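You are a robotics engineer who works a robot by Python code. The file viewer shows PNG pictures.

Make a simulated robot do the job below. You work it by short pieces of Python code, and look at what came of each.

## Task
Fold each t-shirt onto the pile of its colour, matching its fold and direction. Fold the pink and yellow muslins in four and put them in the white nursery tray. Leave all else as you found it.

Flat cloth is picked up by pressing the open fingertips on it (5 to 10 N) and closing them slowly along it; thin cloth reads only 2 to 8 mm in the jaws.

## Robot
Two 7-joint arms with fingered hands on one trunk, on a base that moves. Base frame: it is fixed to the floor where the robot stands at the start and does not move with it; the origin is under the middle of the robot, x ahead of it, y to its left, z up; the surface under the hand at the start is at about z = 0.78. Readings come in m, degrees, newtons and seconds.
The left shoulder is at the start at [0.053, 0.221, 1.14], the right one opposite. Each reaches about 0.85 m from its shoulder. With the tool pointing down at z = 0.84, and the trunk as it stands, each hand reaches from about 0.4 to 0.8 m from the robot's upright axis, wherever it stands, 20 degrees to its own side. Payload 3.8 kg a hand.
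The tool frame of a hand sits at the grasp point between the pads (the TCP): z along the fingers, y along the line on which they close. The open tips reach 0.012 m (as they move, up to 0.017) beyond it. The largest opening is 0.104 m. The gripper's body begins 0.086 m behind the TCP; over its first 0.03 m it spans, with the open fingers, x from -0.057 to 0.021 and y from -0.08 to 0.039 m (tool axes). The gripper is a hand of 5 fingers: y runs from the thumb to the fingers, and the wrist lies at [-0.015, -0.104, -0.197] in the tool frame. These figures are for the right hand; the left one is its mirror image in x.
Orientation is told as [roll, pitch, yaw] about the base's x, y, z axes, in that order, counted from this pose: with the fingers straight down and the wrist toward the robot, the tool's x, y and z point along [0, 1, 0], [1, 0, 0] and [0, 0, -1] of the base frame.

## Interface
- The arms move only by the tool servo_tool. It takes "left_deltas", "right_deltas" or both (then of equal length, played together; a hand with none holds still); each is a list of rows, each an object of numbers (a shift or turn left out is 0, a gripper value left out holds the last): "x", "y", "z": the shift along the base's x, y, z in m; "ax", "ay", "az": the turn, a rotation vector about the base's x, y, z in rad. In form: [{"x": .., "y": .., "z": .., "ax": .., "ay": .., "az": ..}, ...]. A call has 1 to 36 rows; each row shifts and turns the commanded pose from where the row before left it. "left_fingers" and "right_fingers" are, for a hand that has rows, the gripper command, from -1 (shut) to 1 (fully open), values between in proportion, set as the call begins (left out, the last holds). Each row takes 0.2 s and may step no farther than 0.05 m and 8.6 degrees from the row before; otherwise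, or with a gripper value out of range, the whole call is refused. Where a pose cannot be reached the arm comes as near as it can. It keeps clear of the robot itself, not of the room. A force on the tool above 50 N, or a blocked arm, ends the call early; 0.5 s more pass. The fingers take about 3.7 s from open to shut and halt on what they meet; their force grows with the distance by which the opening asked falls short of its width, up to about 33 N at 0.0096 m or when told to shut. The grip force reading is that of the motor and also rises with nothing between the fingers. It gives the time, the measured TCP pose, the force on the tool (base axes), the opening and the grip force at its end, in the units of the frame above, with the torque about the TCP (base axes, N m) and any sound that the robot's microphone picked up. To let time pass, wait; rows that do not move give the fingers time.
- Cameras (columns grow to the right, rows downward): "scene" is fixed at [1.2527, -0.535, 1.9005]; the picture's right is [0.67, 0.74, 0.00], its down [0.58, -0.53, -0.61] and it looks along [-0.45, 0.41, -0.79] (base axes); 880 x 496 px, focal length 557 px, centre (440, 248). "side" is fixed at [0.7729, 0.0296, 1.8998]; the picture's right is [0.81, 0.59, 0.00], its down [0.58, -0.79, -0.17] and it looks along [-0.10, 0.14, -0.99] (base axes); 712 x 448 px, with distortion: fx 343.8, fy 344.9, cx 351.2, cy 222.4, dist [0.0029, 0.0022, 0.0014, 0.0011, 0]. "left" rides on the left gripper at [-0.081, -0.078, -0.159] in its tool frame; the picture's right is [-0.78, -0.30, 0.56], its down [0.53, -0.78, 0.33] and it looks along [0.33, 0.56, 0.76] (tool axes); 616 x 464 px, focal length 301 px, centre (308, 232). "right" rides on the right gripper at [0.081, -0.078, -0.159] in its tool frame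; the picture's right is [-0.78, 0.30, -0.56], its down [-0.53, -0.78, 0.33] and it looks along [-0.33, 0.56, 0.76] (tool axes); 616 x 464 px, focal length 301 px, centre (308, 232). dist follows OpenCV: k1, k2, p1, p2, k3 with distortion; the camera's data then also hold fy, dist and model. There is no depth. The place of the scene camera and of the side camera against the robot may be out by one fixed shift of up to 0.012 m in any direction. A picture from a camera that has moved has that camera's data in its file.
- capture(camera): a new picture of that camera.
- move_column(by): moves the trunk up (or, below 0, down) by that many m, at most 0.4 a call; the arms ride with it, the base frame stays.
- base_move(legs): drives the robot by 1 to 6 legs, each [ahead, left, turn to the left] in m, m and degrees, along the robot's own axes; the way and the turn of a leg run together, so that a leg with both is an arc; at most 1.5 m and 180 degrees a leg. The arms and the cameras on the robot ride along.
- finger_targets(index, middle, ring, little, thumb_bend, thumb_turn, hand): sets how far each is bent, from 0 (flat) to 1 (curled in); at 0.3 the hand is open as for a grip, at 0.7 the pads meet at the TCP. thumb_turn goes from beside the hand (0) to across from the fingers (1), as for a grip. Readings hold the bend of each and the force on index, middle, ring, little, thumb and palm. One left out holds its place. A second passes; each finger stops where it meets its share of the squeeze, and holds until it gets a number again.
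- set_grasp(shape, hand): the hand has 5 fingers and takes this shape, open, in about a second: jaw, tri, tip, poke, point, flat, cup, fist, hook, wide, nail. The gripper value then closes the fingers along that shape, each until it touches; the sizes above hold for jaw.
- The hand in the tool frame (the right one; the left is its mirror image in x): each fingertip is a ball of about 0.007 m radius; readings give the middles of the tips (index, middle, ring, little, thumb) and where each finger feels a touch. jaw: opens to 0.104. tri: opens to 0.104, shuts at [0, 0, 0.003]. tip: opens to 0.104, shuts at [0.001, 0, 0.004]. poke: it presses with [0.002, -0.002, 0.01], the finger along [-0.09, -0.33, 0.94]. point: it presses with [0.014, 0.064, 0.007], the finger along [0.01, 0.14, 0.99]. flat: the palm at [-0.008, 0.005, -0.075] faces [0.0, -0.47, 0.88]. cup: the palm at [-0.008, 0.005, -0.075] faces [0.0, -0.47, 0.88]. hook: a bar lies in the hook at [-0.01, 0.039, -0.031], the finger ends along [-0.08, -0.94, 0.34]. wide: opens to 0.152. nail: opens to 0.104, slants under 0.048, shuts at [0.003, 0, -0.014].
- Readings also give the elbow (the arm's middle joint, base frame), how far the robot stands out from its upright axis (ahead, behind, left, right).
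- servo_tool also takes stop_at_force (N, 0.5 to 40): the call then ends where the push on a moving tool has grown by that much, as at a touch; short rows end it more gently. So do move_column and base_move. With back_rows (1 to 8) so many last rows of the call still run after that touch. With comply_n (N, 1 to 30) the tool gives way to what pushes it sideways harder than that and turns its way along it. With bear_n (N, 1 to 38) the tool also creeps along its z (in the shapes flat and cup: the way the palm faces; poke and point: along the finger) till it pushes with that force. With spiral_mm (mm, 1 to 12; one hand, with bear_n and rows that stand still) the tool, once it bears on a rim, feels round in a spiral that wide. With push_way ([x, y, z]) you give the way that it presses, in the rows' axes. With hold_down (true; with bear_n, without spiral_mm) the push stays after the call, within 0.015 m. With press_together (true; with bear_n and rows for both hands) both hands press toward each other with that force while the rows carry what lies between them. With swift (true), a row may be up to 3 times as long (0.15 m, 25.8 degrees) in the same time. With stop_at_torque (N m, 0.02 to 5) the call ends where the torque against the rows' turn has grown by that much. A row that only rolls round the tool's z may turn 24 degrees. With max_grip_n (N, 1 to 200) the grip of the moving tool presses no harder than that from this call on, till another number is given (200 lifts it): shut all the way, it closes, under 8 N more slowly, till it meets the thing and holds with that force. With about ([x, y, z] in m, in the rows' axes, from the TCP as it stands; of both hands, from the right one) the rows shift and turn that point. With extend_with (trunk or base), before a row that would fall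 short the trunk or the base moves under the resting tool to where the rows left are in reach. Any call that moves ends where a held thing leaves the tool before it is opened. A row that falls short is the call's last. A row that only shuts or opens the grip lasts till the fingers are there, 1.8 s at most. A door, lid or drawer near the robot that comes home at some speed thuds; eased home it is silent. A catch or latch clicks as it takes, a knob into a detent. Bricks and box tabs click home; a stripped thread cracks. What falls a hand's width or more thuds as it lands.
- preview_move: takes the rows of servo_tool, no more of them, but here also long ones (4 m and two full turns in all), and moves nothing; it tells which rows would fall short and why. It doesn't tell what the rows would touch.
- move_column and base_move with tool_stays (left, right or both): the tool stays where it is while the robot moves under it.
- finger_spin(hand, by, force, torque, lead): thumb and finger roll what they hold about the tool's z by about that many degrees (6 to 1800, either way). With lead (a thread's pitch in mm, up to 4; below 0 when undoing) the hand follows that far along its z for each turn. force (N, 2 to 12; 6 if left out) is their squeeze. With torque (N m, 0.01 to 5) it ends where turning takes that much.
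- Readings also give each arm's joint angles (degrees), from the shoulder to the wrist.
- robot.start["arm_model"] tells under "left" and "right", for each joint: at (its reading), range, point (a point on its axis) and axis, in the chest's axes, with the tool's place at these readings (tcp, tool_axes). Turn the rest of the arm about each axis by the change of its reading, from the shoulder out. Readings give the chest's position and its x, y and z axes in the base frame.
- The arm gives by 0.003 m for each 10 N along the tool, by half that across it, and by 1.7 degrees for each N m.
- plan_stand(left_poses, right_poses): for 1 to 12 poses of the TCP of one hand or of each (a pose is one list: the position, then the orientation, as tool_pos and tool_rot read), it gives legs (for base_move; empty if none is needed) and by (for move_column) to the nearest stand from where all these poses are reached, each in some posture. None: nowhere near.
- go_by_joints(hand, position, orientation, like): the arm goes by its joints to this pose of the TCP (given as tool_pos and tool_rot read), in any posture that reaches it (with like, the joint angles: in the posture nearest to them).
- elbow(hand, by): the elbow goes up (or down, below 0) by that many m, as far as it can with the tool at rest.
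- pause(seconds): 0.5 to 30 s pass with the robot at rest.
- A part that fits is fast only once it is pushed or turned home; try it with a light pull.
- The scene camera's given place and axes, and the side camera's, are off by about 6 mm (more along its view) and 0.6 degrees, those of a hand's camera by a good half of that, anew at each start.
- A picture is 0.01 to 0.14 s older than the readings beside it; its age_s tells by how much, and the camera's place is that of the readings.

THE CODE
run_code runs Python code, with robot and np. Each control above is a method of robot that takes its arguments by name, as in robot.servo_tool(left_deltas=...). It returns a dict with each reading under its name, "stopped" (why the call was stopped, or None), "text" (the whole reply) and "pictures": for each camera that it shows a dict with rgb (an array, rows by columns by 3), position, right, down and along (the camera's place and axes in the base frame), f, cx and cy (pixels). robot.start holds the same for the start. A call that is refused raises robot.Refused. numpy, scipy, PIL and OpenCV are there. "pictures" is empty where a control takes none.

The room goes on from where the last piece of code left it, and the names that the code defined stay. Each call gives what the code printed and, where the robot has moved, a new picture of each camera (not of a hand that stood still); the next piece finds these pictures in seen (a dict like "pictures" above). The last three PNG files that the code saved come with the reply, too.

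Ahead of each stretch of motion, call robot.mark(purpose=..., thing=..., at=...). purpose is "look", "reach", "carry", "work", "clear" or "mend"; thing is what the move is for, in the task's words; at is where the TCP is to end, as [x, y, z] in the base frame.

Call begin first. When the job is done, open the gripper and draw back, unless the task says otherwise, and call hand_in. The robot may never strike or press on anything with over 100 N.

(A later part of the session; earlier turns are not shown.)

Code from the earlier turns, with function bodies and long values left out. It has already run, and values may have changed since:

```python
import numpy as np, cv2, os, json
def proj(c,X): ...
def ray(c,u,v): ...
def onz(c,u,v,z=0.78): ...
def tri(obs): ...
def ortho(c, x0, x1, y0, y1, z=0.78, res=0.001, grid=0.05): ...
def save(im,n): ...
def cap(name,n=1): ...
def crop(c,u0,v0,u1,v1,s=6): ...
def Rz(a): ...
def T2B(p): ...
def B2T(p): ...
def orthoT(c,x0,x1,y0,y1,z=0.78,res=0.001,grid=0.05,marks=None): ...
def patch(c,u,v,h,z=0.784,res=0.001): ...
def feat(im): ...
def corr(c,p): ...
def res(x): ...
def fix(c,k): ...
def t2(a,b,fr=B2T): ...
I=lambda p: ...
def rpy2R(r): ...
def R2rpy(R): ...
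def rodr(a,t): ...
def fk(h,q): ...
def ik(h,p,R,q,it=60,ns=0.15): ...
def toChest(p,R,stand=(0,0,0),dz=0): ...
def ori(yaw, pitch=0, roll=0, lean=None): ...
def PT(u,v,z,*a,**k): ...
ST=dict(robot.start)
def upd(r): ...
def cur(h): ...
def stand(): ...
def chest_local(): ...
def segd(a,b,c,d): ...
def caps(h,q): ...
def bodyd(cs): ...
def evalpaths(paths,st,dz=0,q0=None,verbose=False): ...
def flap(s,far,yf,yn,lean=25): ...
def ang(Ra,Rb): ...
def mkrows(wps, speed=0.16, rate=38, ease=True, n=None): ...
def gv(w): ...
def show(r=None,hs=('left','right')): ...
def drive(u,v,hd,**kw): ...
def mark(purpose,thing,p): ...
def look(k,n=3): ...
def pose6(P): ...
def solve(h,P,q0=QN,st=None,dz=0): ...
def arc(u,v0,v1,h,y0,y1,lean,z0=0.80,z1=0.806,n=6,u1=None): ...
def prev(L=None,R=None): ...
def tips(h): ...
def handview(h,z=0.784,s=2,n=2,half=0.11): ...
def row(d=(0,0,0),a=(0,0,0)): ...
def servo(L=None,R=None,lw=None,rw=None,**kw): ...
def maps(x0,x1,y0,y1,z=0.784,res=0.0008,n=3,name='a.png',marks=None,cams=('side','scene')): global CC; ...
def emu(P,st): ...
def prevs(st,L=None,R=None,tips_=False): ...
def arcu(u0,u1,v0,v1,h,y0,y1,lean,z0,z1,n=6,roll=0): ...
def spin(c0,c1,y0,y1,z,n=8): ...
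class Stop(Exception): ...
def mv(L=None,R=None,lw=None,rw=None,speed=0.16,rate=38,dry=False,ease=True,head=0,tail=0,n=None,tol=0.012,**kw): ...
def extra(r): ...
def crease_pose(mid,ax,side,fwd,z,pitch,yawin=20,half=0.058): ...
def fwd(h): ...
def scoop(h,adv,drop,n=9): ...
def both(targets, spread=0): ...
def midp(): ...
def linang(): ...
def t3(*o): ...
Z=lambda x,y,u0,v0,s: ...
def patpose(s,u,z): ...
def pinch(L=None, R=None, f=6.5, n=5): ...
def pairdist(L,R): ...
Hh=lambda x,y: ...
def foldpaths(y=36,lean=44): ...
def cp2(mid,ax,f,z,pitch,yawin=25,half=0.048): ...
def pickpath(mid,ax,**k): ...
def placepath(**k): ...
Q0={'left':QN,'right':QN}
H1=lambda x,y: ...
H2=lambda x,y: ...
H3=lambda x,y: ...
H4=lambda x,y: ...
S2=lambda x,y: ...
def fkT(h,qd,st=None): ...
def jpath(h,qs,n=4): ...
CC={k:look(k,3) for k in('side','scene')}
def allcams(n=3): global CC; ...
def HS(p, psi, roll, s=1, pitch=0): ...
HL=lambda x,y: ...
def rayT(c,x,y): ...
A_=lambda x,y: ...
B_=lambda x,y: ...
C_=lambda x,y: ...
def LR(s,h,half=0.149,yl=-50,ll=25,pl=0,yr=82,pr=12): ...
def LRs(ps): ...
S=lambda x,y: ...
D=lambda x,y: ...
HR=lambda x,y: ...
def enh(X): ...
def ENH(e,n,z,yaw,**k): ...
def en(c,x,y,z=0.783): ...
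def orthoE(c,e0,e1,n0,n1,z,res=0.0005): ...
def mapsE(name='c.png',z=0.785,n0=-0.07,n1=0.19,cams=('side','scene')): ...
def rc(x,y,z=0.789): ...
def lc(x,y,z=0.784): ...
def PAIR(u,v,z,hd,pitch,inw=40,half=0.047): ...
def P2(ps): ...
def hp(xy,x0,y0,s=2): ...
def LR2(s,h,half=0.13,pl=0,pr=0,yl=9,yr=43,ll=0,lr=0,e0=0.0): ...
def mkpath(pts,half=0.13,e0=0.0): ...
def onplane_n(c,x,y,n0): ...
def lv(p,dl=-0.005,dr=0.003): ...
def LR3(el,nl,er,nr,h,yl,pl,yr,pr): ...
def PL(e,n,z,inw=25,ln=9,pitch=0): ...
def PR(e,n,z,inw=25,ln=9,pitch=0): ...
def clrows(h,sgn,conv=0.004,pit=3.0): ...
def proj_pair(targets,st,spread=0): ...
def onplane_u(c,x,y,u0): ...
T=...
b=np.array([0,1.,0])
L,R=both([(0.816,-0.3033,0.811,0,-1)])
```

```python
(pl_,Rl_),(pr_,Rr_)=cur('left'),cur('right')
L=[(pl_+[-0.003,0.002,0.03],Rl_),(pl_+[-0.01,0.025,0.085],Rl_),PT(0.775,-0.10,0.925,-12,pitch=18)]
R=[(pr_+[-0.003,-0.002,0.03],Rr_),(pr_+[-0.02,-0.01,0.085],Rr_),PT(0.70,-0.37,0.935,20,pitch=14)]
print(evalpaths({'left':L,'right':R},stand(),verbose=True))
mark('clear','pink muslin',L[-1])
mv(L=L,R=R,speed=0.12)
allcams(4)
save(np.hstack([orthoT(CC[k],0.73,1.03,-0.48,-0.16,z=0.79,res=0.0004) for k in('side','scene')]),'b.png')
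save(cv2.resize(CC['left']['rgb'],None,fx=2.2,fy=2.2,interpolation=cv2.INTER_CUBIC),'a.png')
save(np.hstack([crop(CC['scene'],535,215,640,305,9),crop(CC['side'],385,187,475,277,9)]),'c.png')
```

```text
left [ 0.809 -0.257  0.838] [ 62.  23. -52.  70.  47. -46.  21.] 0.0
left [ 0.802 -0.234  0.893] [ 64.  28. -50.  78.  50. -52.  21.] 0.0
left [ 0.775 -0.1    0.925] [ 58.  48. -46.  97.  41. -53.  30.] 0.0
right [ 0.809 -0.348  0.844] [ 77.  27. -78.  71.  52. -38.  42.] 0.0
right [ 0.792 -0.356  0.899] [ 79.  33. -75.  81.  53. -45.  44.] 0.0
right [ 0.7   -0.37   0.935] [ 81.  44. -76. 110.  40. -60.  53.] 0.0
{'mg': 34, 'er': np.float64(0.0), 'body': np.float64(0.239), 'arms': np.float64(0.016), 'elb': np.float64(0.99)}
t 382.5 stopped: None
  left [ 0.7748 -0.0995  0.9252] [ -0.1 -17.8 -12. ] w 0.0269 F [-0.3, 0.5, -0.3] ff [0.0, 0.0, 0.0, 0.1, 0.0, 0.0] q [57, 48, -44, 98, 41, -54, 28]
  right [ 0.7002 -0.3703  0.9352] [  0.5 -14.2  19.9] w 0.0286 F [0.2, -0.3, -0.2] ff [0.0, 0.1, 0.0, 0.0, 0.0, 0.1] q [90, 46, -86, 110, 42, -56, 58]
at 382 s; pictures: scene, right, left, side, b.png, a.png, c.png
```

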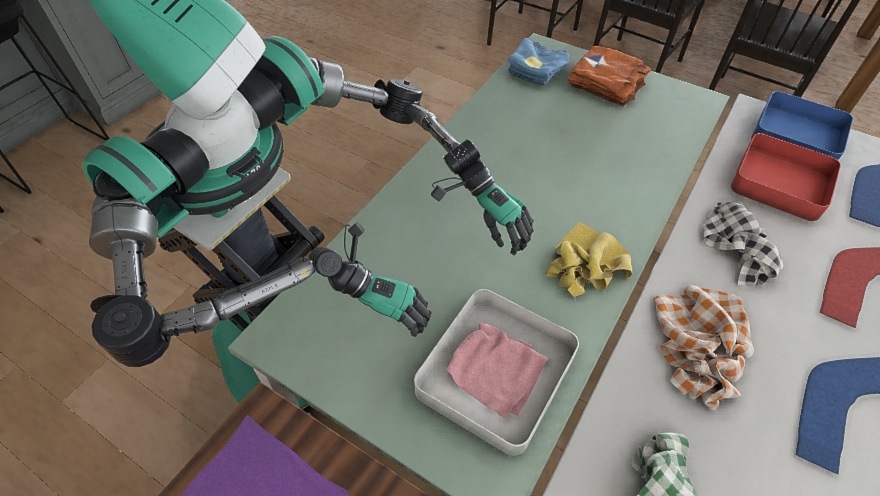

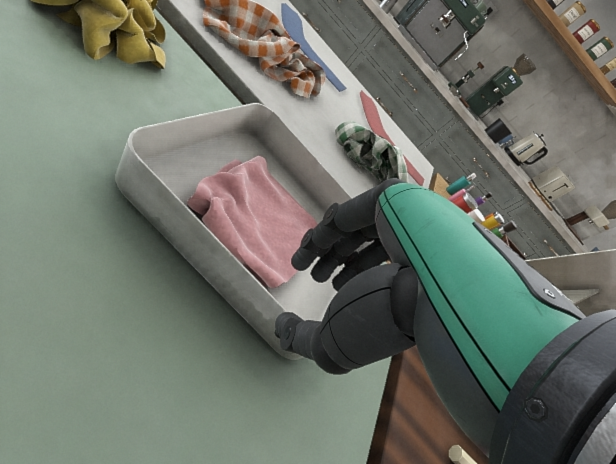

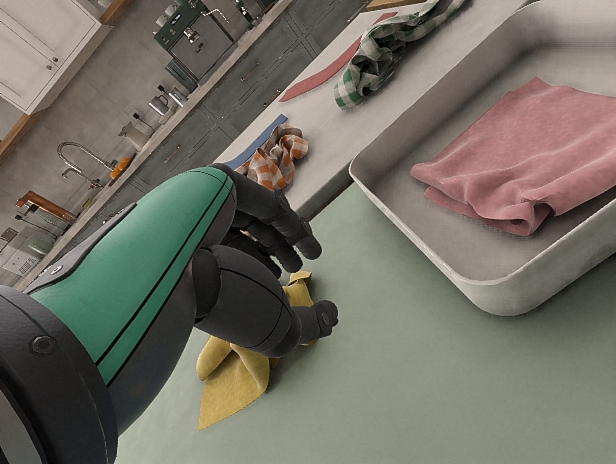

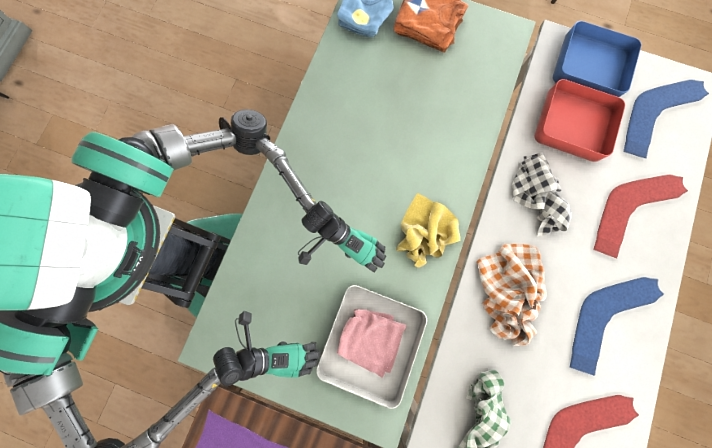

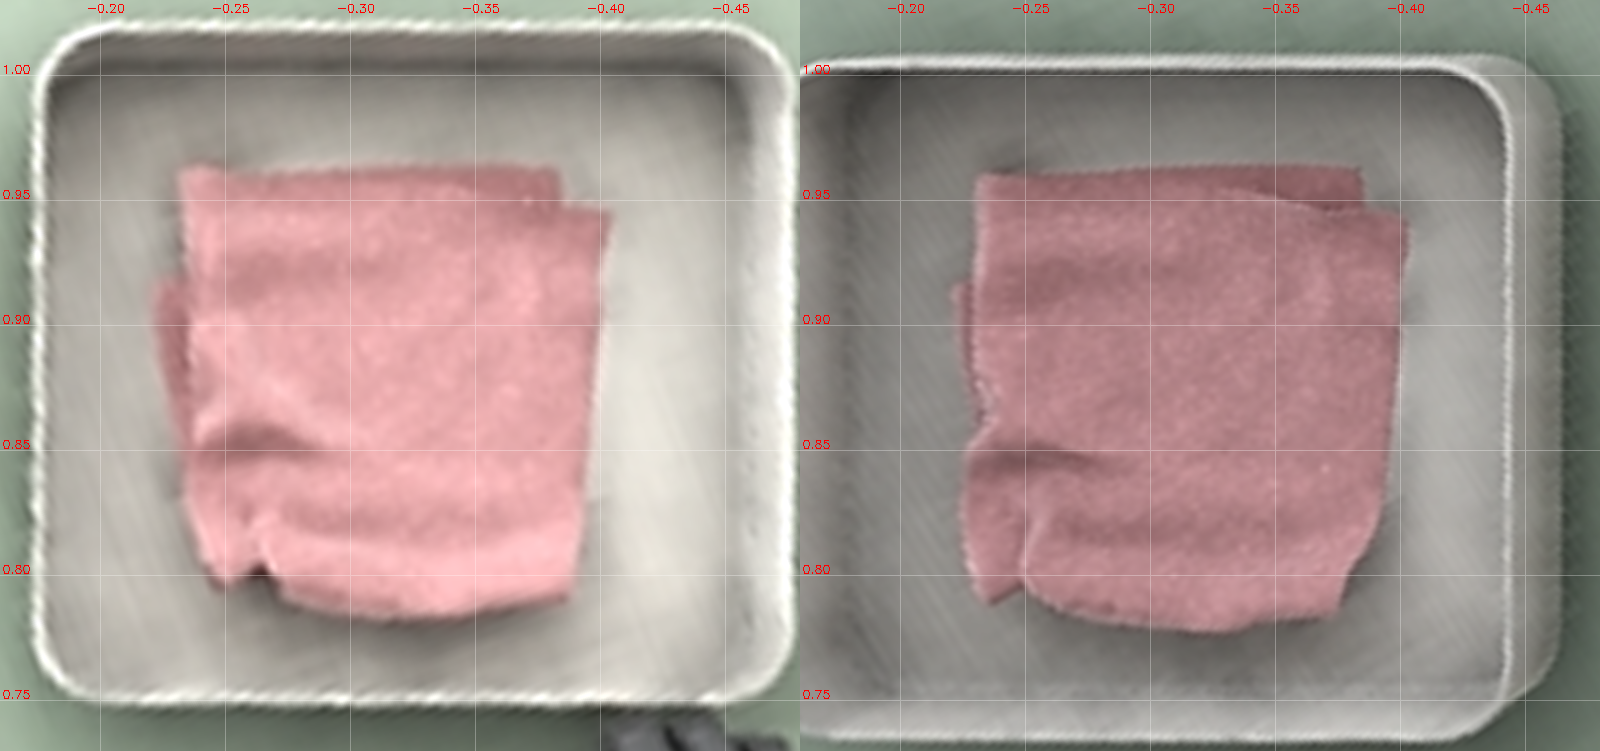

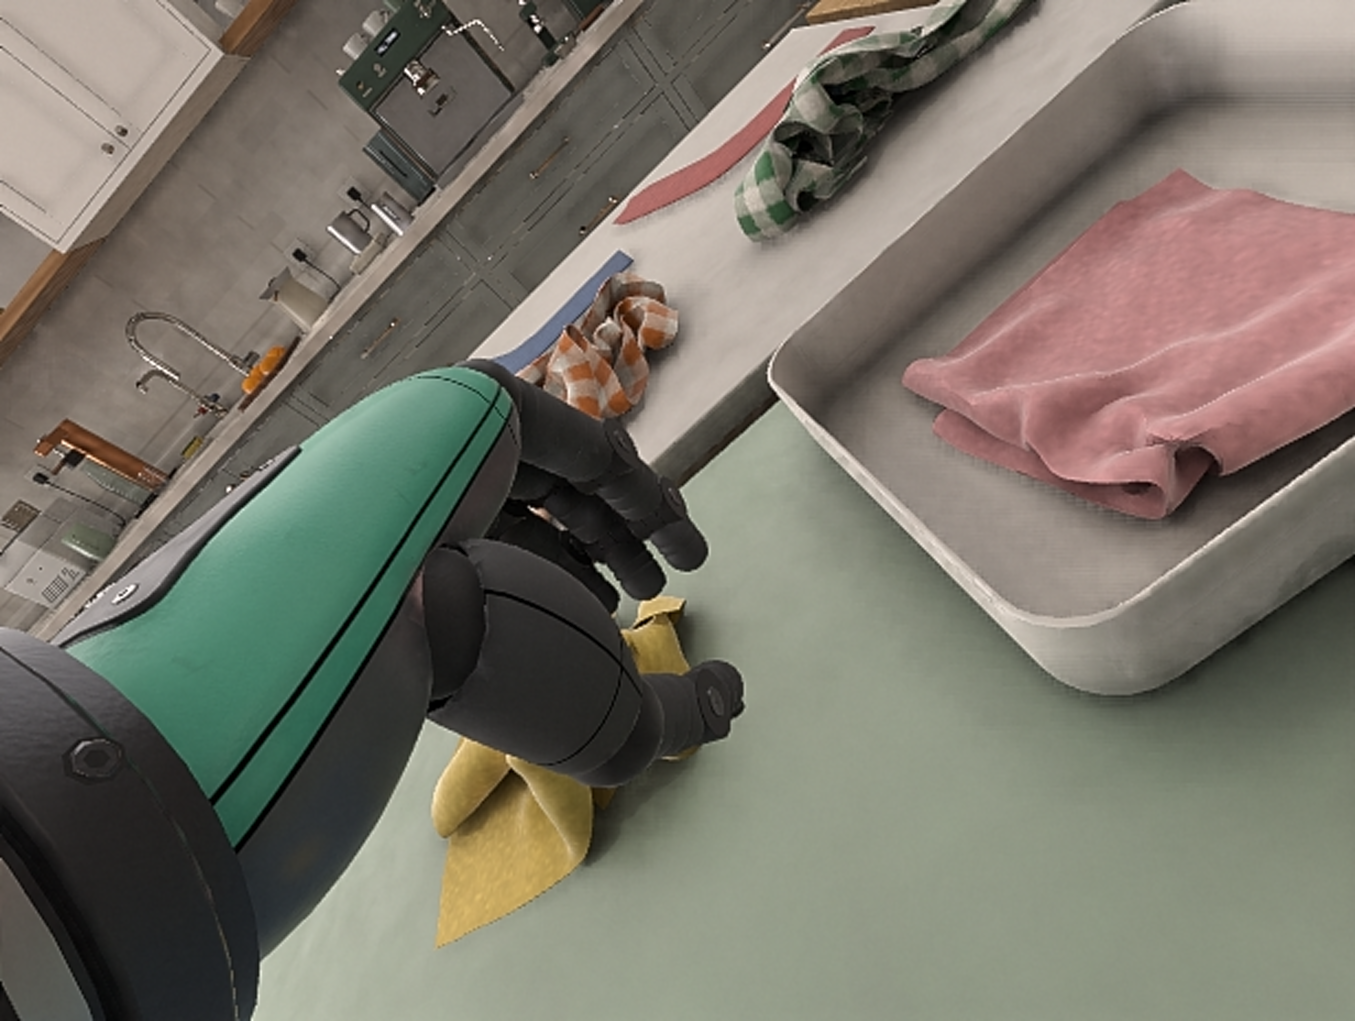

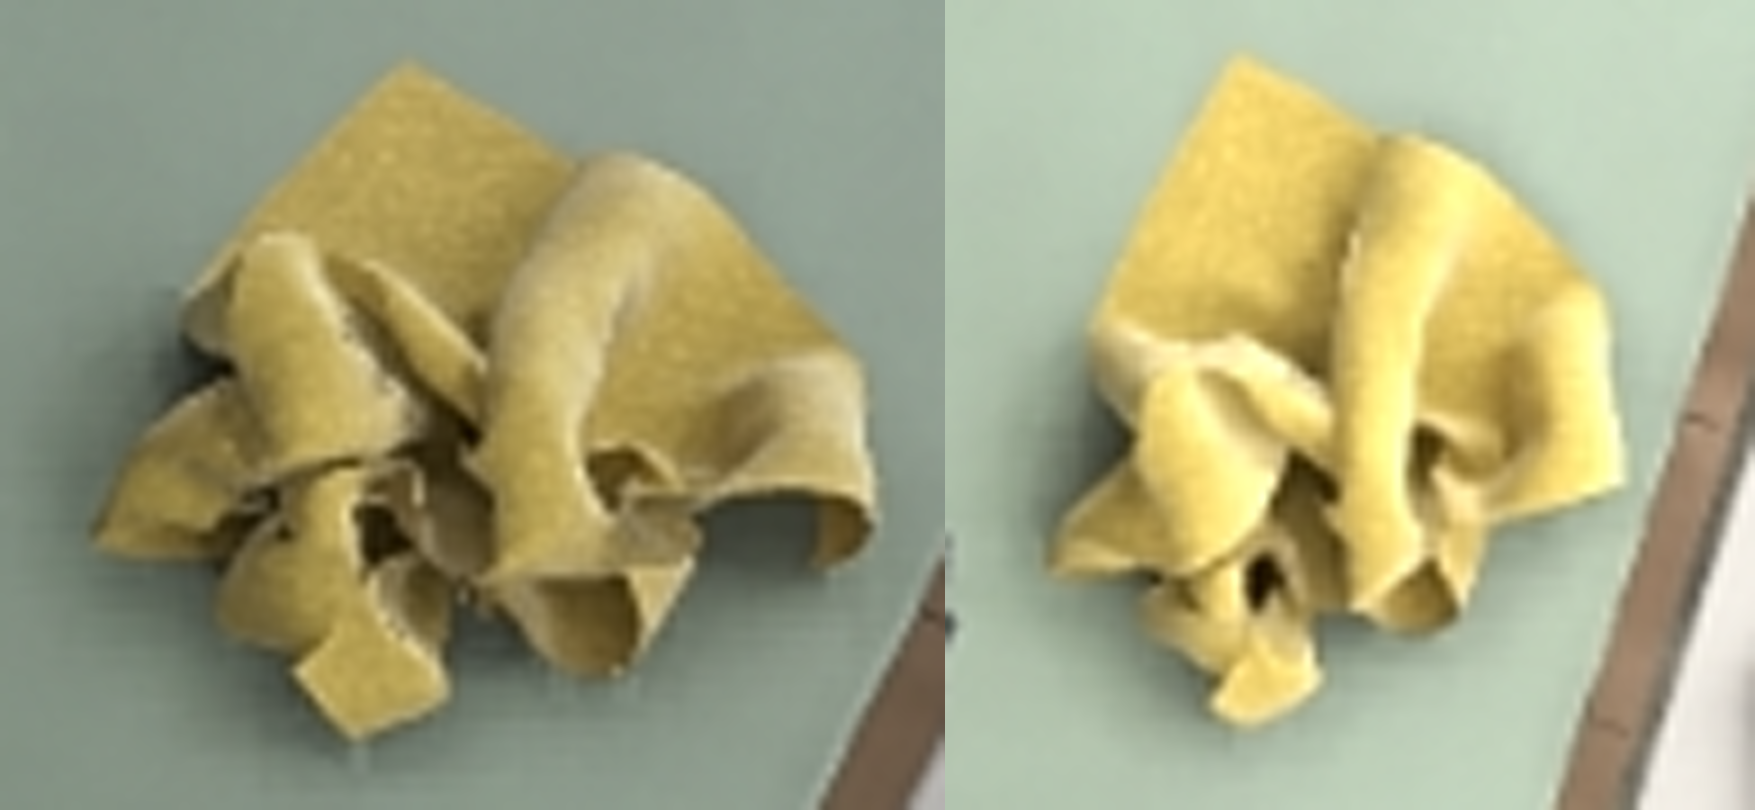

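```python
save(np.hstack([crop(CC['right'],20,0,180,80,7)]),'a.png')
save(crop(CC['left'],260,255,350,370,8),'b.png')
def sc_(x,y): return (CC['scene'],535+(x+.5)/9-.5,215+(y+.5)/9-.5)
def sd_(x,y): return (CC['side'],385+(x-945+.5)/9-.5,187+(y+.5)/9-.5)
for nm,a,b in[('C0',(408,62),(1240,55)),('C3?',(93,545),(1050,572)),('flap a',(293,670),(1212,708)),('flap b',(357,740),(1255,727)),('flap c',(447,697),(1322,682)),('C1?',(875,515),(1625,485))]:
    print(nm,end=' ');t3(sc_(*a),sd_(*b))
```

```text
C0 [0.859 0.185 0.782] [[0.1, 0.0], [-0.0, 0.0]]
C3? [ 0.857 -0.023  0.78 ] [[0.5, 0.0], [-0.3, 0.0]]
flap a [ 0.924 -0.051  0.806] [[0.4, -0.0], [-0.3, 0.0]]
flap b [ 0.944 -0.05   0.787] [[0.0, -0.0], [-0.0, 0.0]]
flap c [ 0.96  -0.027  0.792] [[0.4, -0.0], [-0.3, 0.0]]
C1? [1.036 0.076 0.81 ] [[0.1, -0.0], [-0.1, 0.0]]
at 382 s; pictures: a.png, b.png
```

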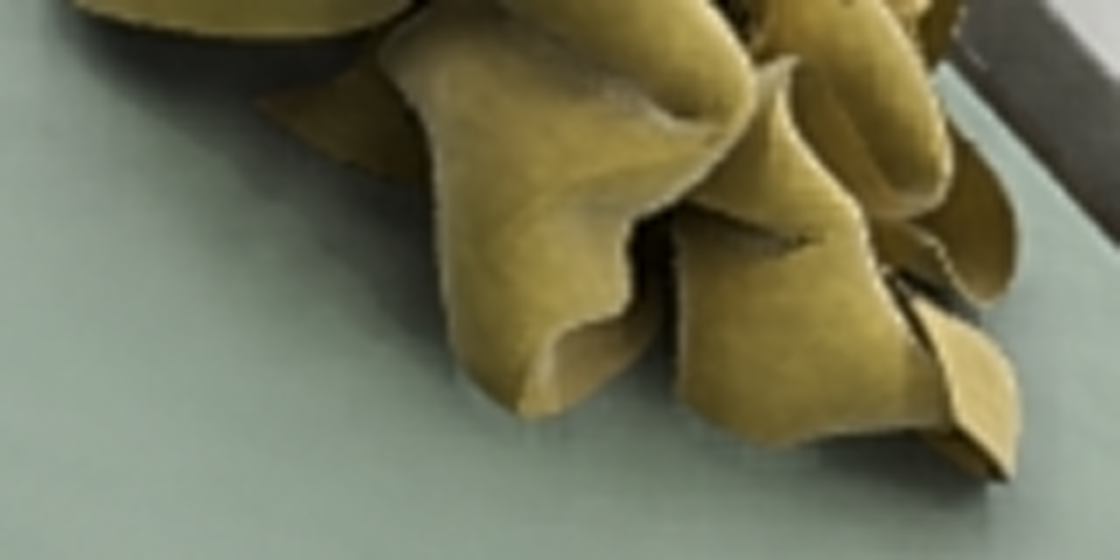

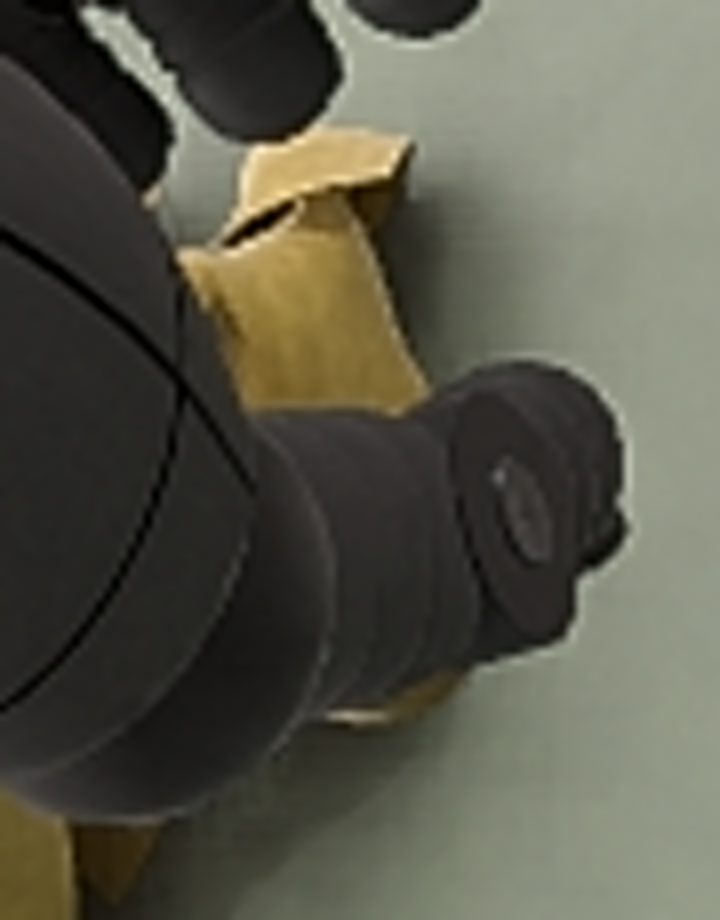

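```python
save(np.hstack([orthoT(CC[k],0.80,1.06,-0.08,0.23,z=0.782,res=0.0004) for k in('side','scene')]),'a.png')
for hd in(0,-10,-15,-20,-25):
    u=min(0.122,0.312-0.19*np.cos(np.radians(hd))-0.14*abs(np.sin(np.radians(hd))))
    for yaw in(-10,-25):
        best=None
        for v in(-0.1,-0.05,0.0,0.05):
            P=[PT(0.871,0.165,0.82,yaw),PT(0.871,0.165,0.79,yaw)]
            e=evalpaths({'left':P},(u,v,hd),q0=Q0)
            if best is None or (e['er'],-e['mg'])<(best[1]['er'],-best[1]['mg']): best=(v,e)
        print(hd,round(u,3),yaw,best)
p,R_=PT(0.871,0.165,0.79,-10)
print(robot.plan_stand(left_poses=[list(map(float,T2B(p)))+[0,0,5.25]]).get('text'))
prevs((0.122,-0.05,0),L=[PT(0.8,0.15,0.9,-10,pitch=10),PT(0.871,0.165,0.79,-10)])
prevs((0.092,-0.0,-15),L=[PT(0.8,0.15,0.9,-10,pitch=10),PT(0.871,0.165,0.79,-10)])
prevs((0.08,0.03,-25),L=[PT(0.8,0.15,0.9,-10,pitch=10),PT(0.871,0.165,0.79,-10)])
```

```text
0 0.122 -10 (-0.05, {'mg': 26, 'er': np.float64(0.0), 'body': np.float64(0.229), 'arms': 9, 'elb': np.float64(1.04)})
0 0.122 -25 (0.0, {'mg': 6, 'er': np.float64(0.004), 'body': np.float64(0.208), 'arms': 9, 'elb': np.float64(1.06)})
-10 0.101 -10 (0.0, {'mg': 40, 'er': np.float64(0.0), 'body': np.float64(0.252), 'arms': 9, 'elb': np.float64(1.01)})
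-10 0.101 -25 (0.0, {'mg': 31, 'er': np.float64(0.0), 'body': np.float64(0.251), 'arms': 9, 'elb': np.float64(1.03)})
-15 0.092 -10 (0.0, {'mg': 46, 'er': np.float64(0.0), 'body': np.float64(0.264), 'arms': 9, 'elb': np.float64(1.0)})
-15 0.092 -25 (0.0, {'mg': 38, 'er': np.float64(0.0), 'body': np.float64(0.266), 'arms': 9, 'elb': np.float64(1.01)})
-20 0.086 -10 (0.0, {'mg': 51, 'er': np.float64(0.0), 'body': np.float64(0.275), 'arms': 9, 'elb': np.float64(1.0)})
-20 0.086 -25 (0.05, {'mg': 45, 'er': np.float64(0.0), 'body': np.float64(0.269), 'arms': 9, 'elb': np.float64(1.0)})
-25 0.081 -10 (0.0, {'mg': 56, 'er': np.float64(0.0), 'body': np.float64(0.285), 'arms': 9, 'elb': np.float64(1.0)})
-25 0.081 -25 (0.05, {'mg': 51, 'er': np.float64(0.0), 'body': np.float64(0.28), 'arms': 9, 'elb': np.float64(1.0)})
legs: [[0.075, 0.075, 0.0], [0.0, 0.0, -15.0]]
by: -0.1
(0.122, -0.05, 0) every row is in reach
(0.092, -0.0, -15) every row is in reach
(0.08, 0.03, -25) every row is in reach
at 382 s; pictures: scene, side, a.png
```

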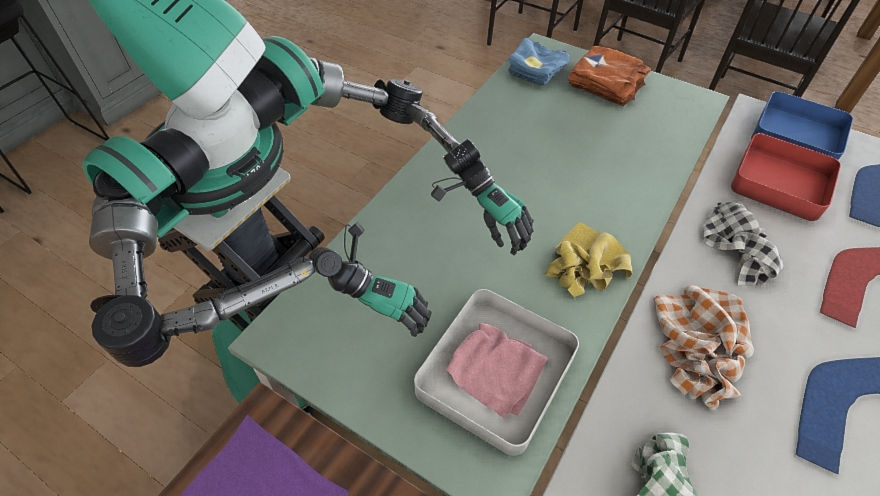

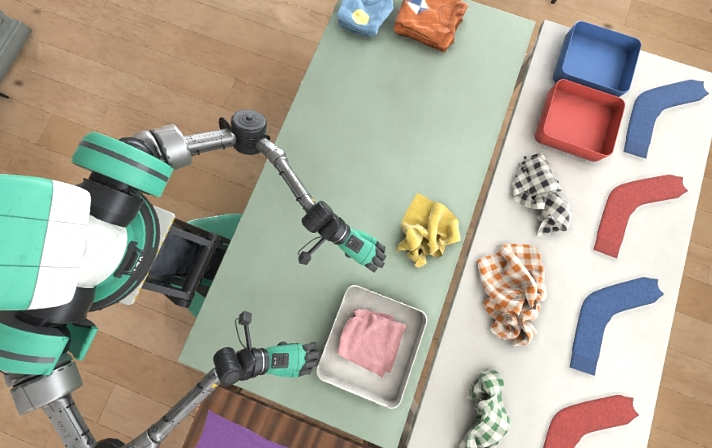

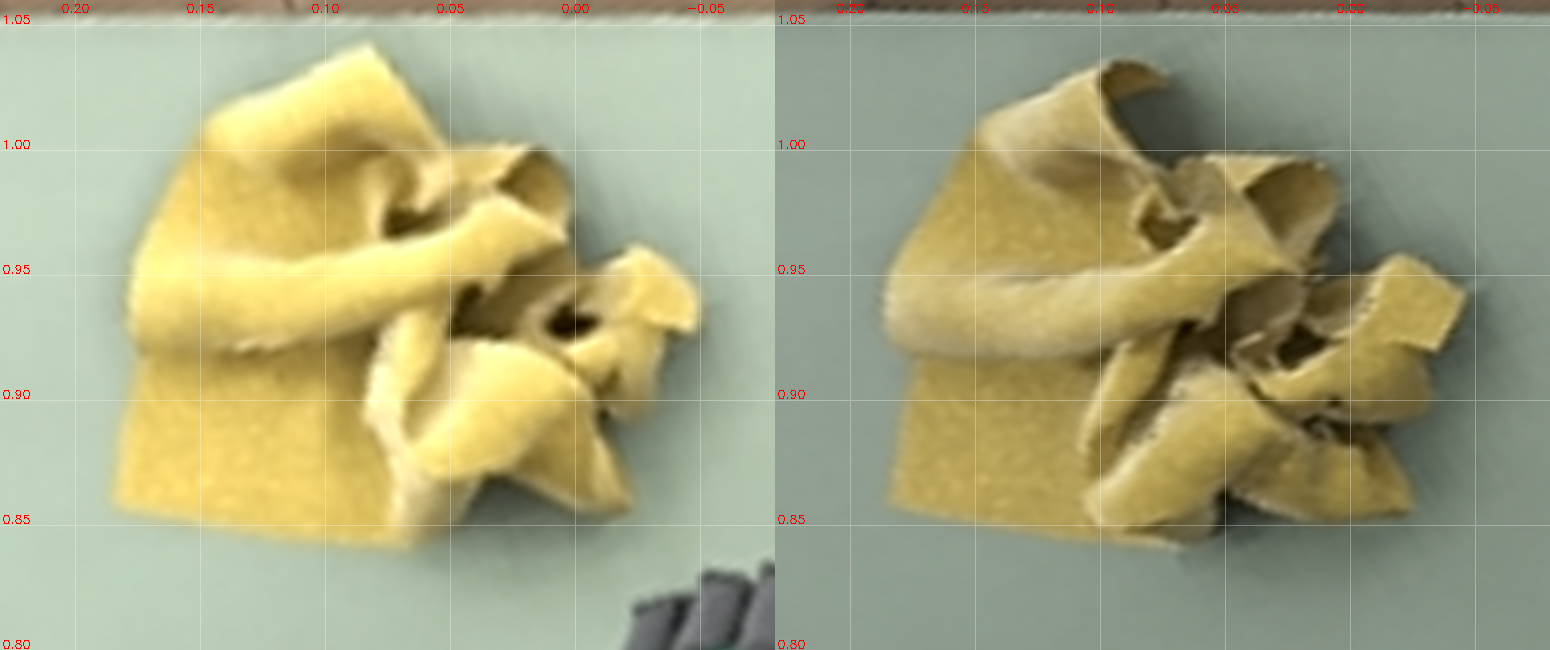

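```python
import time,itertools
def ev(a): return np.array([np.cos(np.radians(a)),np.sin(np.radians(a)),0.])
def laypath(F,a,d,yl,yr,half=0.145,pl=(35,30,15,8,0),pr=(20,15,8,4,0),ll=(0,0,0,0,0)):
    e=ev(a);n=ev(a+90)*d;out=[]
    for i,(s,h) in enumerate([(-0.025,0.335),(0.075,0.25),(0.225,0.15),(0.08,0.085),(0.03,0.02)]):
        m=F+s*n+[0,0,h]
        out.append((PT(*(m+half*e),yl,pitch=pl[i],lean=(-e[0],-e[1],ll[i])),PT(*(m-half*e+[0,0,0.006]),yr,pitch=pr[i])))
    return out
def midpinch(C,a,il=16,ll=14,ir=16,lr=14):
    n=ev(a+90)
    return [(PT(*(C+0.05*n+[0,0,z]),a-il,lean=(n[0],n[1],ll)),PT(*(C-0.05*n+[0,0,z+0.006]),a+ir,lean=(-n[0],-n[1],lr))) for z in(0.012,0.10)]
t0=time.time();st0=(0,0,0)
for a,d,yl,yr,C,kw in[(50,1,-10,-15,(0.56,0.0),{}),(50,1,-10,-15,(0.60,0.0),{}),(55,1,-10,-20,(0.58,0.03),{}),(45,1,-5,-10,(0.58,-0.03),{}),
                   (35,-1,-50,40,(0.55,0.0),dict(pl=(20,20,20,8,0),ll=(25,22,20,8,0))),(40,-1,-45,35,(0.55,0.02),dict(pl=(20,20,20,8,0),ll=(25,22,20,8,0))),(45,-1,-42,30,(0.55,0.04),dict(pl=(20,20,20,8,0),ll=(25,22,20,8,0)))]:
    C=np.array([*C,0.781]);F=C-0.081*ev(a+90)*d
    print(a,d,C[:2],evalpaths(P2(laypath(F,a,d,yl,yr,**kw)),st0,q0=Q0),evalpaths(P2(midpinch(C,a)),st0,q0=Q0))
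print(time.time()-t0)
```

```text
50 1 [0.56 0.  ] {'mg': 1, 'er': np.float64(0.0), 'body': np.float64(0.028), 'arms': np.float64(0.089), 'elb': np.float64(0.98)} {'mg': 10, 'er': np.float64(0.0), 'body': np.float64(0.133), 'arms': np.float64(0.018), 'elb': np.float64(0.88)}
50 1 [0.6 0. ] {'mg': 1, 'er': np.float64(0.002), 'body': np.float64(0.067), 'arms': np.float64(0.089), 'elb': np.float64(0.99)} {'mg': 14, 'er': np.float64(0.0), 'body': np.float64(0.154), 'arms': np.float64(0.018), 'elb': np.float64(0.9)}
55 1 [0.58 0.03] {'mg': 1, 'er': np.float64(0.001), 'body': np.float64(0.053), 'arms': np.float64(0.069), 'elb': np.float64(0.98)} {'mg': 10, 'er': np.float64(0.0), 'body': np.float64(0.143), 'arms': np.float64(0.018), 'elb': np.float64(0.88)}
45 1 [ 0.58 -0.03] {'mg': 1, 'er': np.float64(0.0), 'body': np.float64(0.046), 'arms': np.float64(0.106), 'elb': np.float64(1.0)} {'mg': 14, 'er': np.float64(0.0), 'body': np.float64(0.146), 'arms': np.float64(0.018), 'elb': np.float64(0.89)}
35 -1 [0.55 0.  ] {'mg': 3, 'er': np.float64(0.0), 'body': np.float64(0.016), 'arms': np.float64(0.142), 'elb': np.float64(0.99)} {'mg': 19, 'er': np.float64(0.0), 'body': np.float64(0.161), 'arms': np.float64(0.018), 'elb': np.float64(0.89)}
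40 -1 [0.55 0.02] {'mg': 3, 'er': np.float64(0.0), 'body': np.float64(0.015), 'arms': np.float64(0.146), 'elb': np.float64(0.98)} {'mg': 16, 'er': np.float64(0.0), 'body': np.float64(0.158), 'arms': np.float64(0.018), 'elb': np.float64(0.89)}
45 -1 [0.55 0.04] {'mg': 3, 'er': np.float64(0.0), 'body': np.float64(0.017), 'arms': np.float64(0.155), 'elb': np.float64(0.98)} {'mg': 13, 'er': np.float64(0.0), 'body': np.float64(0.155), 'arms': np.float64(0.018), 'elb': np.float64(0.88)}
0.9626626968383789
at 382 s; pictures: none, as the robot has not moved
```

```python
def laypath2(F,a,d,W,half=0.145):
    e=ev(a);n=ev(a+90)*d;out=[]
    for s,h,yl,pl,ll,yr,pr,lr in W:
        m=F+s*n+[0,0,h]
        out.append((PT(*(m+half*e),yl,pitch=pl,lean=(-e[0],-e[1],ll)),PT(*(m-half*e+[0,0,0.006]),yr,pitch=pr,lean=(0,-1,lr))))
    return out
WM=[(-0.025,0.335,-45,20,25,65,10,10),(0.075,0.25,-45,20,22,60,10,5),(0.215,0.15,-45,20,22,45,8,0),(0.08,0.085,-45,8,10,48,3,0),(0.03,0.02,-45,0,0,48,0,0)]
for a,C in[(35,(0.57,-0.02)),(40,(0.57,-0.01))]:
    C=np.array([*C,0.781]);F=C+0.081*ev(a+90)
    print(a,evalpaths(P2(laypath2(F,a,-1,WM)),st0,q0=Q0,verbose=True),evalpaths(P2(midpinch(C,a)),st0,q0=Q0))
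WP=[(-0.025,0.335,-10,38,0,-10,30,25),(0.075,0.25,-10,30,0,-10,22,25),(0.215,0.15,-10,14,0,-5,10,25),(0.08,0.085,0,5,0,-10,5,10),(0.03,0.02,5,0,0,-10,0,0)]
for a,C in[(48,(0.60,-0.03))]:
    C=np.array([*C,0.781]);F=C-0.081*ev(a+90)
    print(a,evalpaths(P2(laypath2(F,a,1,WP)),st0,q0=Q0,verbose=True),evalpaths(P2(midpinch(C,a)),st0,q0=Q0,verbose=True))
print([ (j.get('range')) for j in robot.start['arm_model']['right']['joints']] if 'joints' in robot.start['arm_model']['right'] else robot.start['arm_model']['right'])
```

```text
left [0.628 0.15  1.116] [ 68.  42. -32. 103.  60. -66. -17.] 0.0
left [0.685 0.068 1.031] [ 68.  28. -42.  89.  50. -56. -15.] 0.0
left [ 0.766 -0.047  0.931] [ 75.   3. -51.  47.  46. -35. -24.] 0.0
left [0.688 0.064 0.866] [ 64.  22. -49.  70.  53. -54. -17.] 0.0
left [0.66  0.105 0.801] [ 63.  23. -49.  62.  63. -59. -23.] 0.0
right [ 0.39  -0.016  1.122] [ 71.  42. -33. 128.  88. -75.  12.] 0.0
right [ 0.448 -0.098  1.037] [ 57.  55. -31. 123.  88. -70.  -4.] 0.0
right [ 0.528 -0.213  0.937] [ 47.  61. -32. 110.  80. -63. -12.] 0.0
right [ 0.451 -0.102  0.872] [ 44.  54. -44. 124.  60. -64.   7.] 0.0
right [ 0.422 -0.061  0.807] [ 41.  47. -53. 123.  46. -64.  14.] 0.0
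35 {'mg': 16, 'er': np.float64(0.0), 'body': np.float64(0.087), 'arms': np.float64(0.12), 'elb': np.float64(0.97)} {'mg': 20, 'er': np.float64(0.0), 'body': np.float64(0.165), 'arms': np.float64(0.018), 'elb': np.float64(0.9)}
left [0.613 0.164 1.116] [ 68.  45. -31. 106.  62. -68. -16.] 0.0
left [0.677 0.088 1.031] [ 68.  31. -42.  91.  51. -58. -16.] 0.0
left [ 0.767 -0.019  0.931] [ 75.   6. -51.  49.  48. -37. -25.] 0.0
left [0.68  0.084 0.866] [ 63.  25. -48.  73.  54. -55. -17.] 0.0
left [0.648 0.122 0.801] [ 61.  27. -48.  67.  64. -60. -22.] 0.0
right [ 0.391 -0.022  1.122] [ 70.  43. -32. 128.  89. -75.  11.] 0.0
right [ 0.455 -0.099  1.037] [ 57.  54. -31. 122.  88. -70.  -5.] 0.0
right [ 0.545 -0.206  0.937] [ 50.  57. -34. 106.  79. -64. -13.] 0.0
right [ 0.458 -0.102  0.872] [ 46.  53. -45. 123.  60. -64.   7.] 0.0
right [ 0.426 -0.064  0.807] [ 42.  48. -53. 123.  47. -63.  13.] 0.0
40 {'mg': 16, 'er': np.float64(0.0), 'body': np.float64(0.089), 'arms': np.float64(0.135), 'elb': np.float64(0.97)} {'mg': 17, 'er': np.float64(0.0), 'body': np.float64(0.158), 'arms': np.float64(0.018), 'elb': np.float64(0.89)}
left [0.776 0.007 1.116] [ 82.   8. -47.  65.  14. -52.  37.] 0.0
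left [0.701 0.074 1.031] [ 67.  25. -45.  91.  19. -62.  38.] 0.0
left [0.597 0.167 0.931] [ 52.  46. -41. 110.  34. -68.  37.] 0.0
left [0.698 0.077 0.866] [ 67.  16. -52.  68.  24. -69.  41.] 0.0
left [0.735 0.044 0.801] [ 77.  -5. -54.  25.  25. -54.  39.] 0.0
right [ 0.582 -0.209  1.122] [ 60.  51. -27. 121.  36. -80.  68.] 0.0
right [ 0.507 -0.142  1.037] [ 52.  52. -34. 136.  33. -85.  80.] 0.0
right [ 0.403 -0.048  0.937] [ 43.  47. -50. 143.  21. -87.  87.] 0.03
right [ 0.504 -0.138  0.872] [ 49.  50. -51. 124.  29. -81.  72.] 0.0
right [ 0.541 -0.172  0.807] [ 52.  45. -58. 109.  26. -78.  64.] 0.0
left [0.563 0.003 0.793] [ 40.   7. -49.  92. -10. -89.  83.] 0.0
left [0.563 0.003 0.881] [  47.    6.  -46.   99.   -6. -100.   78.] 0.0
right [ 0.637 -0.063  0.799] [ 70.   9. -41.  34.  80. -72. -54.] 0.0
right [ 0.637 -0.063  0.887] [ 74.  14. -42.  47.  82. -78. -43.] 0.0
48 {'mg': 1, 'er': np.float64(0.03), 'body': np.float64(0.115), 'arms': np.float64(0.117), 'elb': np.float64(0.97)} {'mg': 15, 'er': np.float64(0.0), 'body': np.float64(0.15), 'arms': np.float64(0.018), 'elb': np.float64(0.9)}
{'at': [82.6, 10.2, -72.57, 100.77, -141.27, 101.26, -103.04], 'range': [[-66.0, 170.0], [-23.0, 147.0], [-147.0, 147.0], [2.0, 144.0], [-164.0, 164.0], [-115.0, 115.0], [-172.0, 172.0]], 'point': [[0.0397, -0.1522, 0.0002], [0.0397, -0.2213, 0.0002], [0.1252, -0.2368, -0.0109], [0.3308, -0.2452, -0.0286], [0.3624, -0.1448, 0.0001], [0.3669, 0.0683, 0.0657], [0.4063, 0.068, 0.0274]], 'axis': [[0.0, -1.0, -0.0001], [-0.1286, 0.0001, -0.9917], [0.976, -0.177, -0.1265], [0.0701, -0.2949, 0.9529], [0.02, 0.9555, 0.2942], [-0.6786, 0.2291, -0.6978], [0.7162, -0.0044, -0.6979]], 'slides': [False, False, False, False, False, False, False], 'tcp': [0.5002, 0.0824, -0.1133], 'tool_axes':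 [[0.0056, 1.0, -0.0005], [0.9884, -0.0055, 0.152], [0.152, -0.0013, -0.9884]]}
at 382 s; pictures: none, as the robot has not moved
```

```python
mark('reach','yellow muslin',(np.array([0.871,0.165,0.79]),))
drive(0.122,-0.04,0)
P=[PT(0.84,0.166,0.87,-10,pitch=8),PT(0.868,0.165,0.818,-10)]
print(evalpaths({'left':P+[PT(0.871,0.165,0.79,-10)]},stand(),verbose=True))
mv(L=P,lw=0.031,speed=0.12)
cl,iml=handview('left',s=2,z=0.782);save(iml[200:928,200:1100],'a.png')
```

```text
stand [ 0.125 -0.046  0.25 ]
t 385.1 stopped: None
  left [0.7764 0.1656 0.9249] [ -0.1 -17.7 -12. ] w 0.0269 F [-0.1, 0.0, 0.1] ff [0.0, 0.0, 0.1, 0.1, 0.0, 0.0] q [57, 48, -44, 98, 41, -54, 28]
  right [ 0.7018 -0.1039  0.9348] [  0.4 -14.1  19.9] w 0.0286 F [0.0, 0.0, -0.2] ff [0.0, 0.0, 0.0, 0.0, 0.1, 0.0] q [90, 45, -86, 110, 42, -56, 58]
left [0.84  0.166 0.87 ] [ 67.  32. -50.  68.  45. -55.  17.] 0.0
left [0.868 0.165 0.818] [ 75.  18. -52.  37.  51. -52.   3.] 0.0
left [0.871 0.165 0.79 ] [ 75.  14. -52.  28.  53. -47.  -2.] 0.0
{'mg': 26, 'er': np.float64(0.0), 'body': np.float64(0.231), 'arms': 9, 'elb': np.float64(1.02)}
t 387.1 stopped: None
  left [0.8681 0.1647 0.8189] [ -0.3  -0.  -10. ] w 0.0297 F [-0.3, 0.3, 0.3] ff [0.1, 0.1, 0.0, 0.0, 0.0, 0.1] q [74, 18, -50, 38, 50, -52, 2]
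at 387 s; pictures: scene, right, left, side, a.png
```

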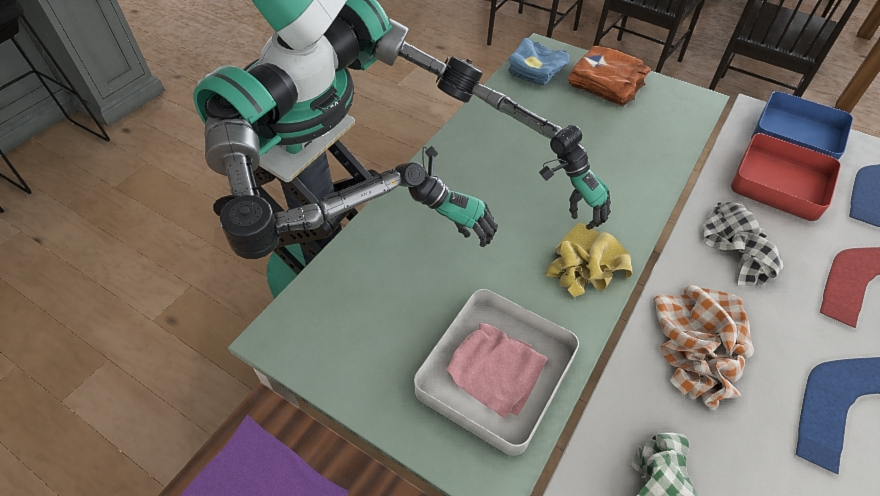

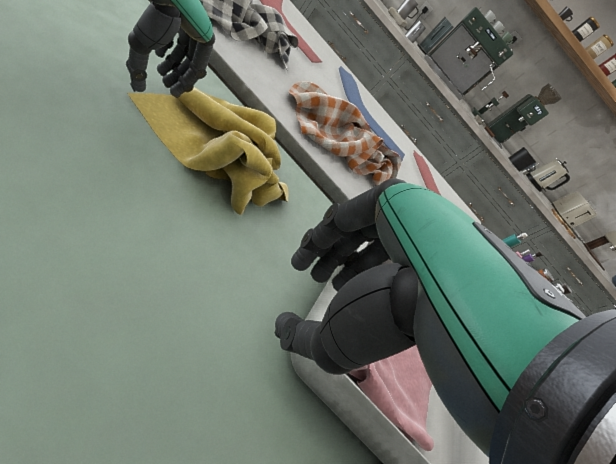

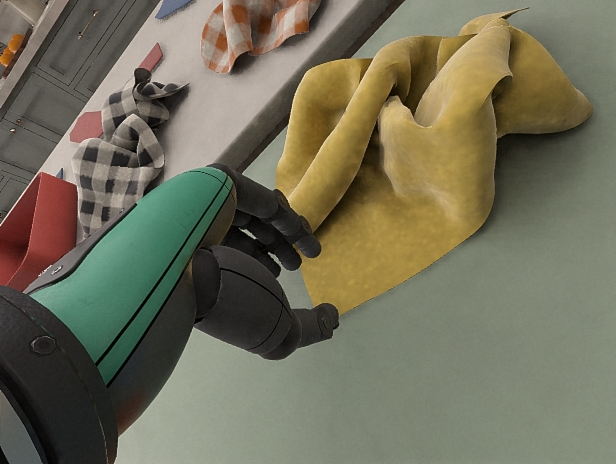

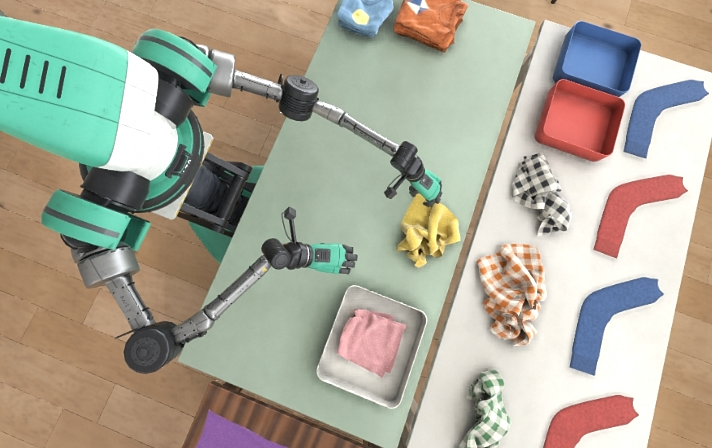

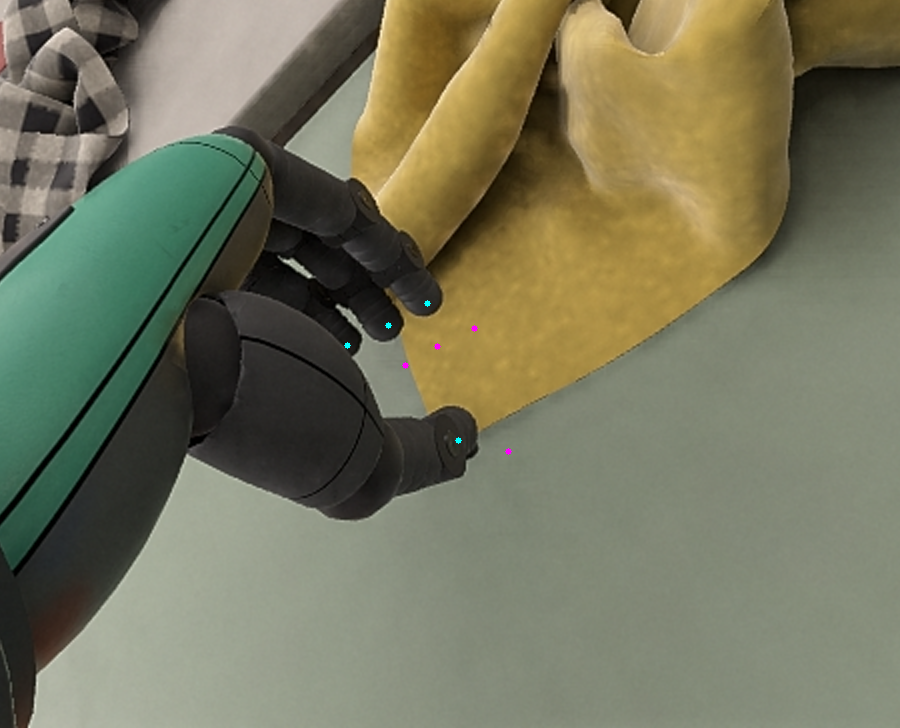

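```python
for xy in[(482,428),(560,390),(640,343),(425,412),(403,345)]: print(xy,B2T(onz(cl,*hp(xy,200,200),0.782)).round(3))
print(tips('left').round(3))
```

```text
(482, 428) [0.856 0.172 0.782]
(560, 390) [0.85  0.142 0.782]
(640, 343) [0.846 0.112 0.782]
(425, 412) [0.875 0.189 0.782]
(403, 345) [0.904 0.184 0.782]
[[0.889 0.155 0.815]
 [0.893 0.172 0.814]
 [0.896 0.187 0.818]
 [0.9   0.203 0.831]
 [0.844 0.168 0.816]]
at 387 s; pictures: none, as the robot has not moved
```

```python
r=pinch(L=((0.0025,0.002,-0.025),-1),f=6.5)
cl=look('left',2);save(crop(cl,215,160,465,400,3.5),'a.png');print(ST['left_fingertips'])
```

```text
t 388.5 stopped: None
  left [0.8715 0.1665 0.7915] [ -0.2  -0.6 -10. ] w 0.0333 F [-0.5, -0.2, 7.4] ff [0.1, 0.2, 0.0, 0.0, 0.9, 0.0] q [74, 14, -49, 29, 50, -47, -2]
t 390.4 stopped: None
  left [0.8547 0.1693 0.7923] [ -0.3  -0.4 -10. ] w 0.0 F [1.3, 0.2, 6.4] ff [0.0, 0.0, 0.1, 0.0, 1.6, 0.0] q [70, 20, -49, 43, 48, -51, 4]
[[-0.0064, 0.0058, 0.0054], [0.0093, 0.0022, 0.004], [0.0267, -0.0006, 0.0005], [0.0437, 0.0022, -0.0119], [-0.0005, -0.0076, 0.0044]]
at 391 s; pictures: scene, left, side, a.png
```

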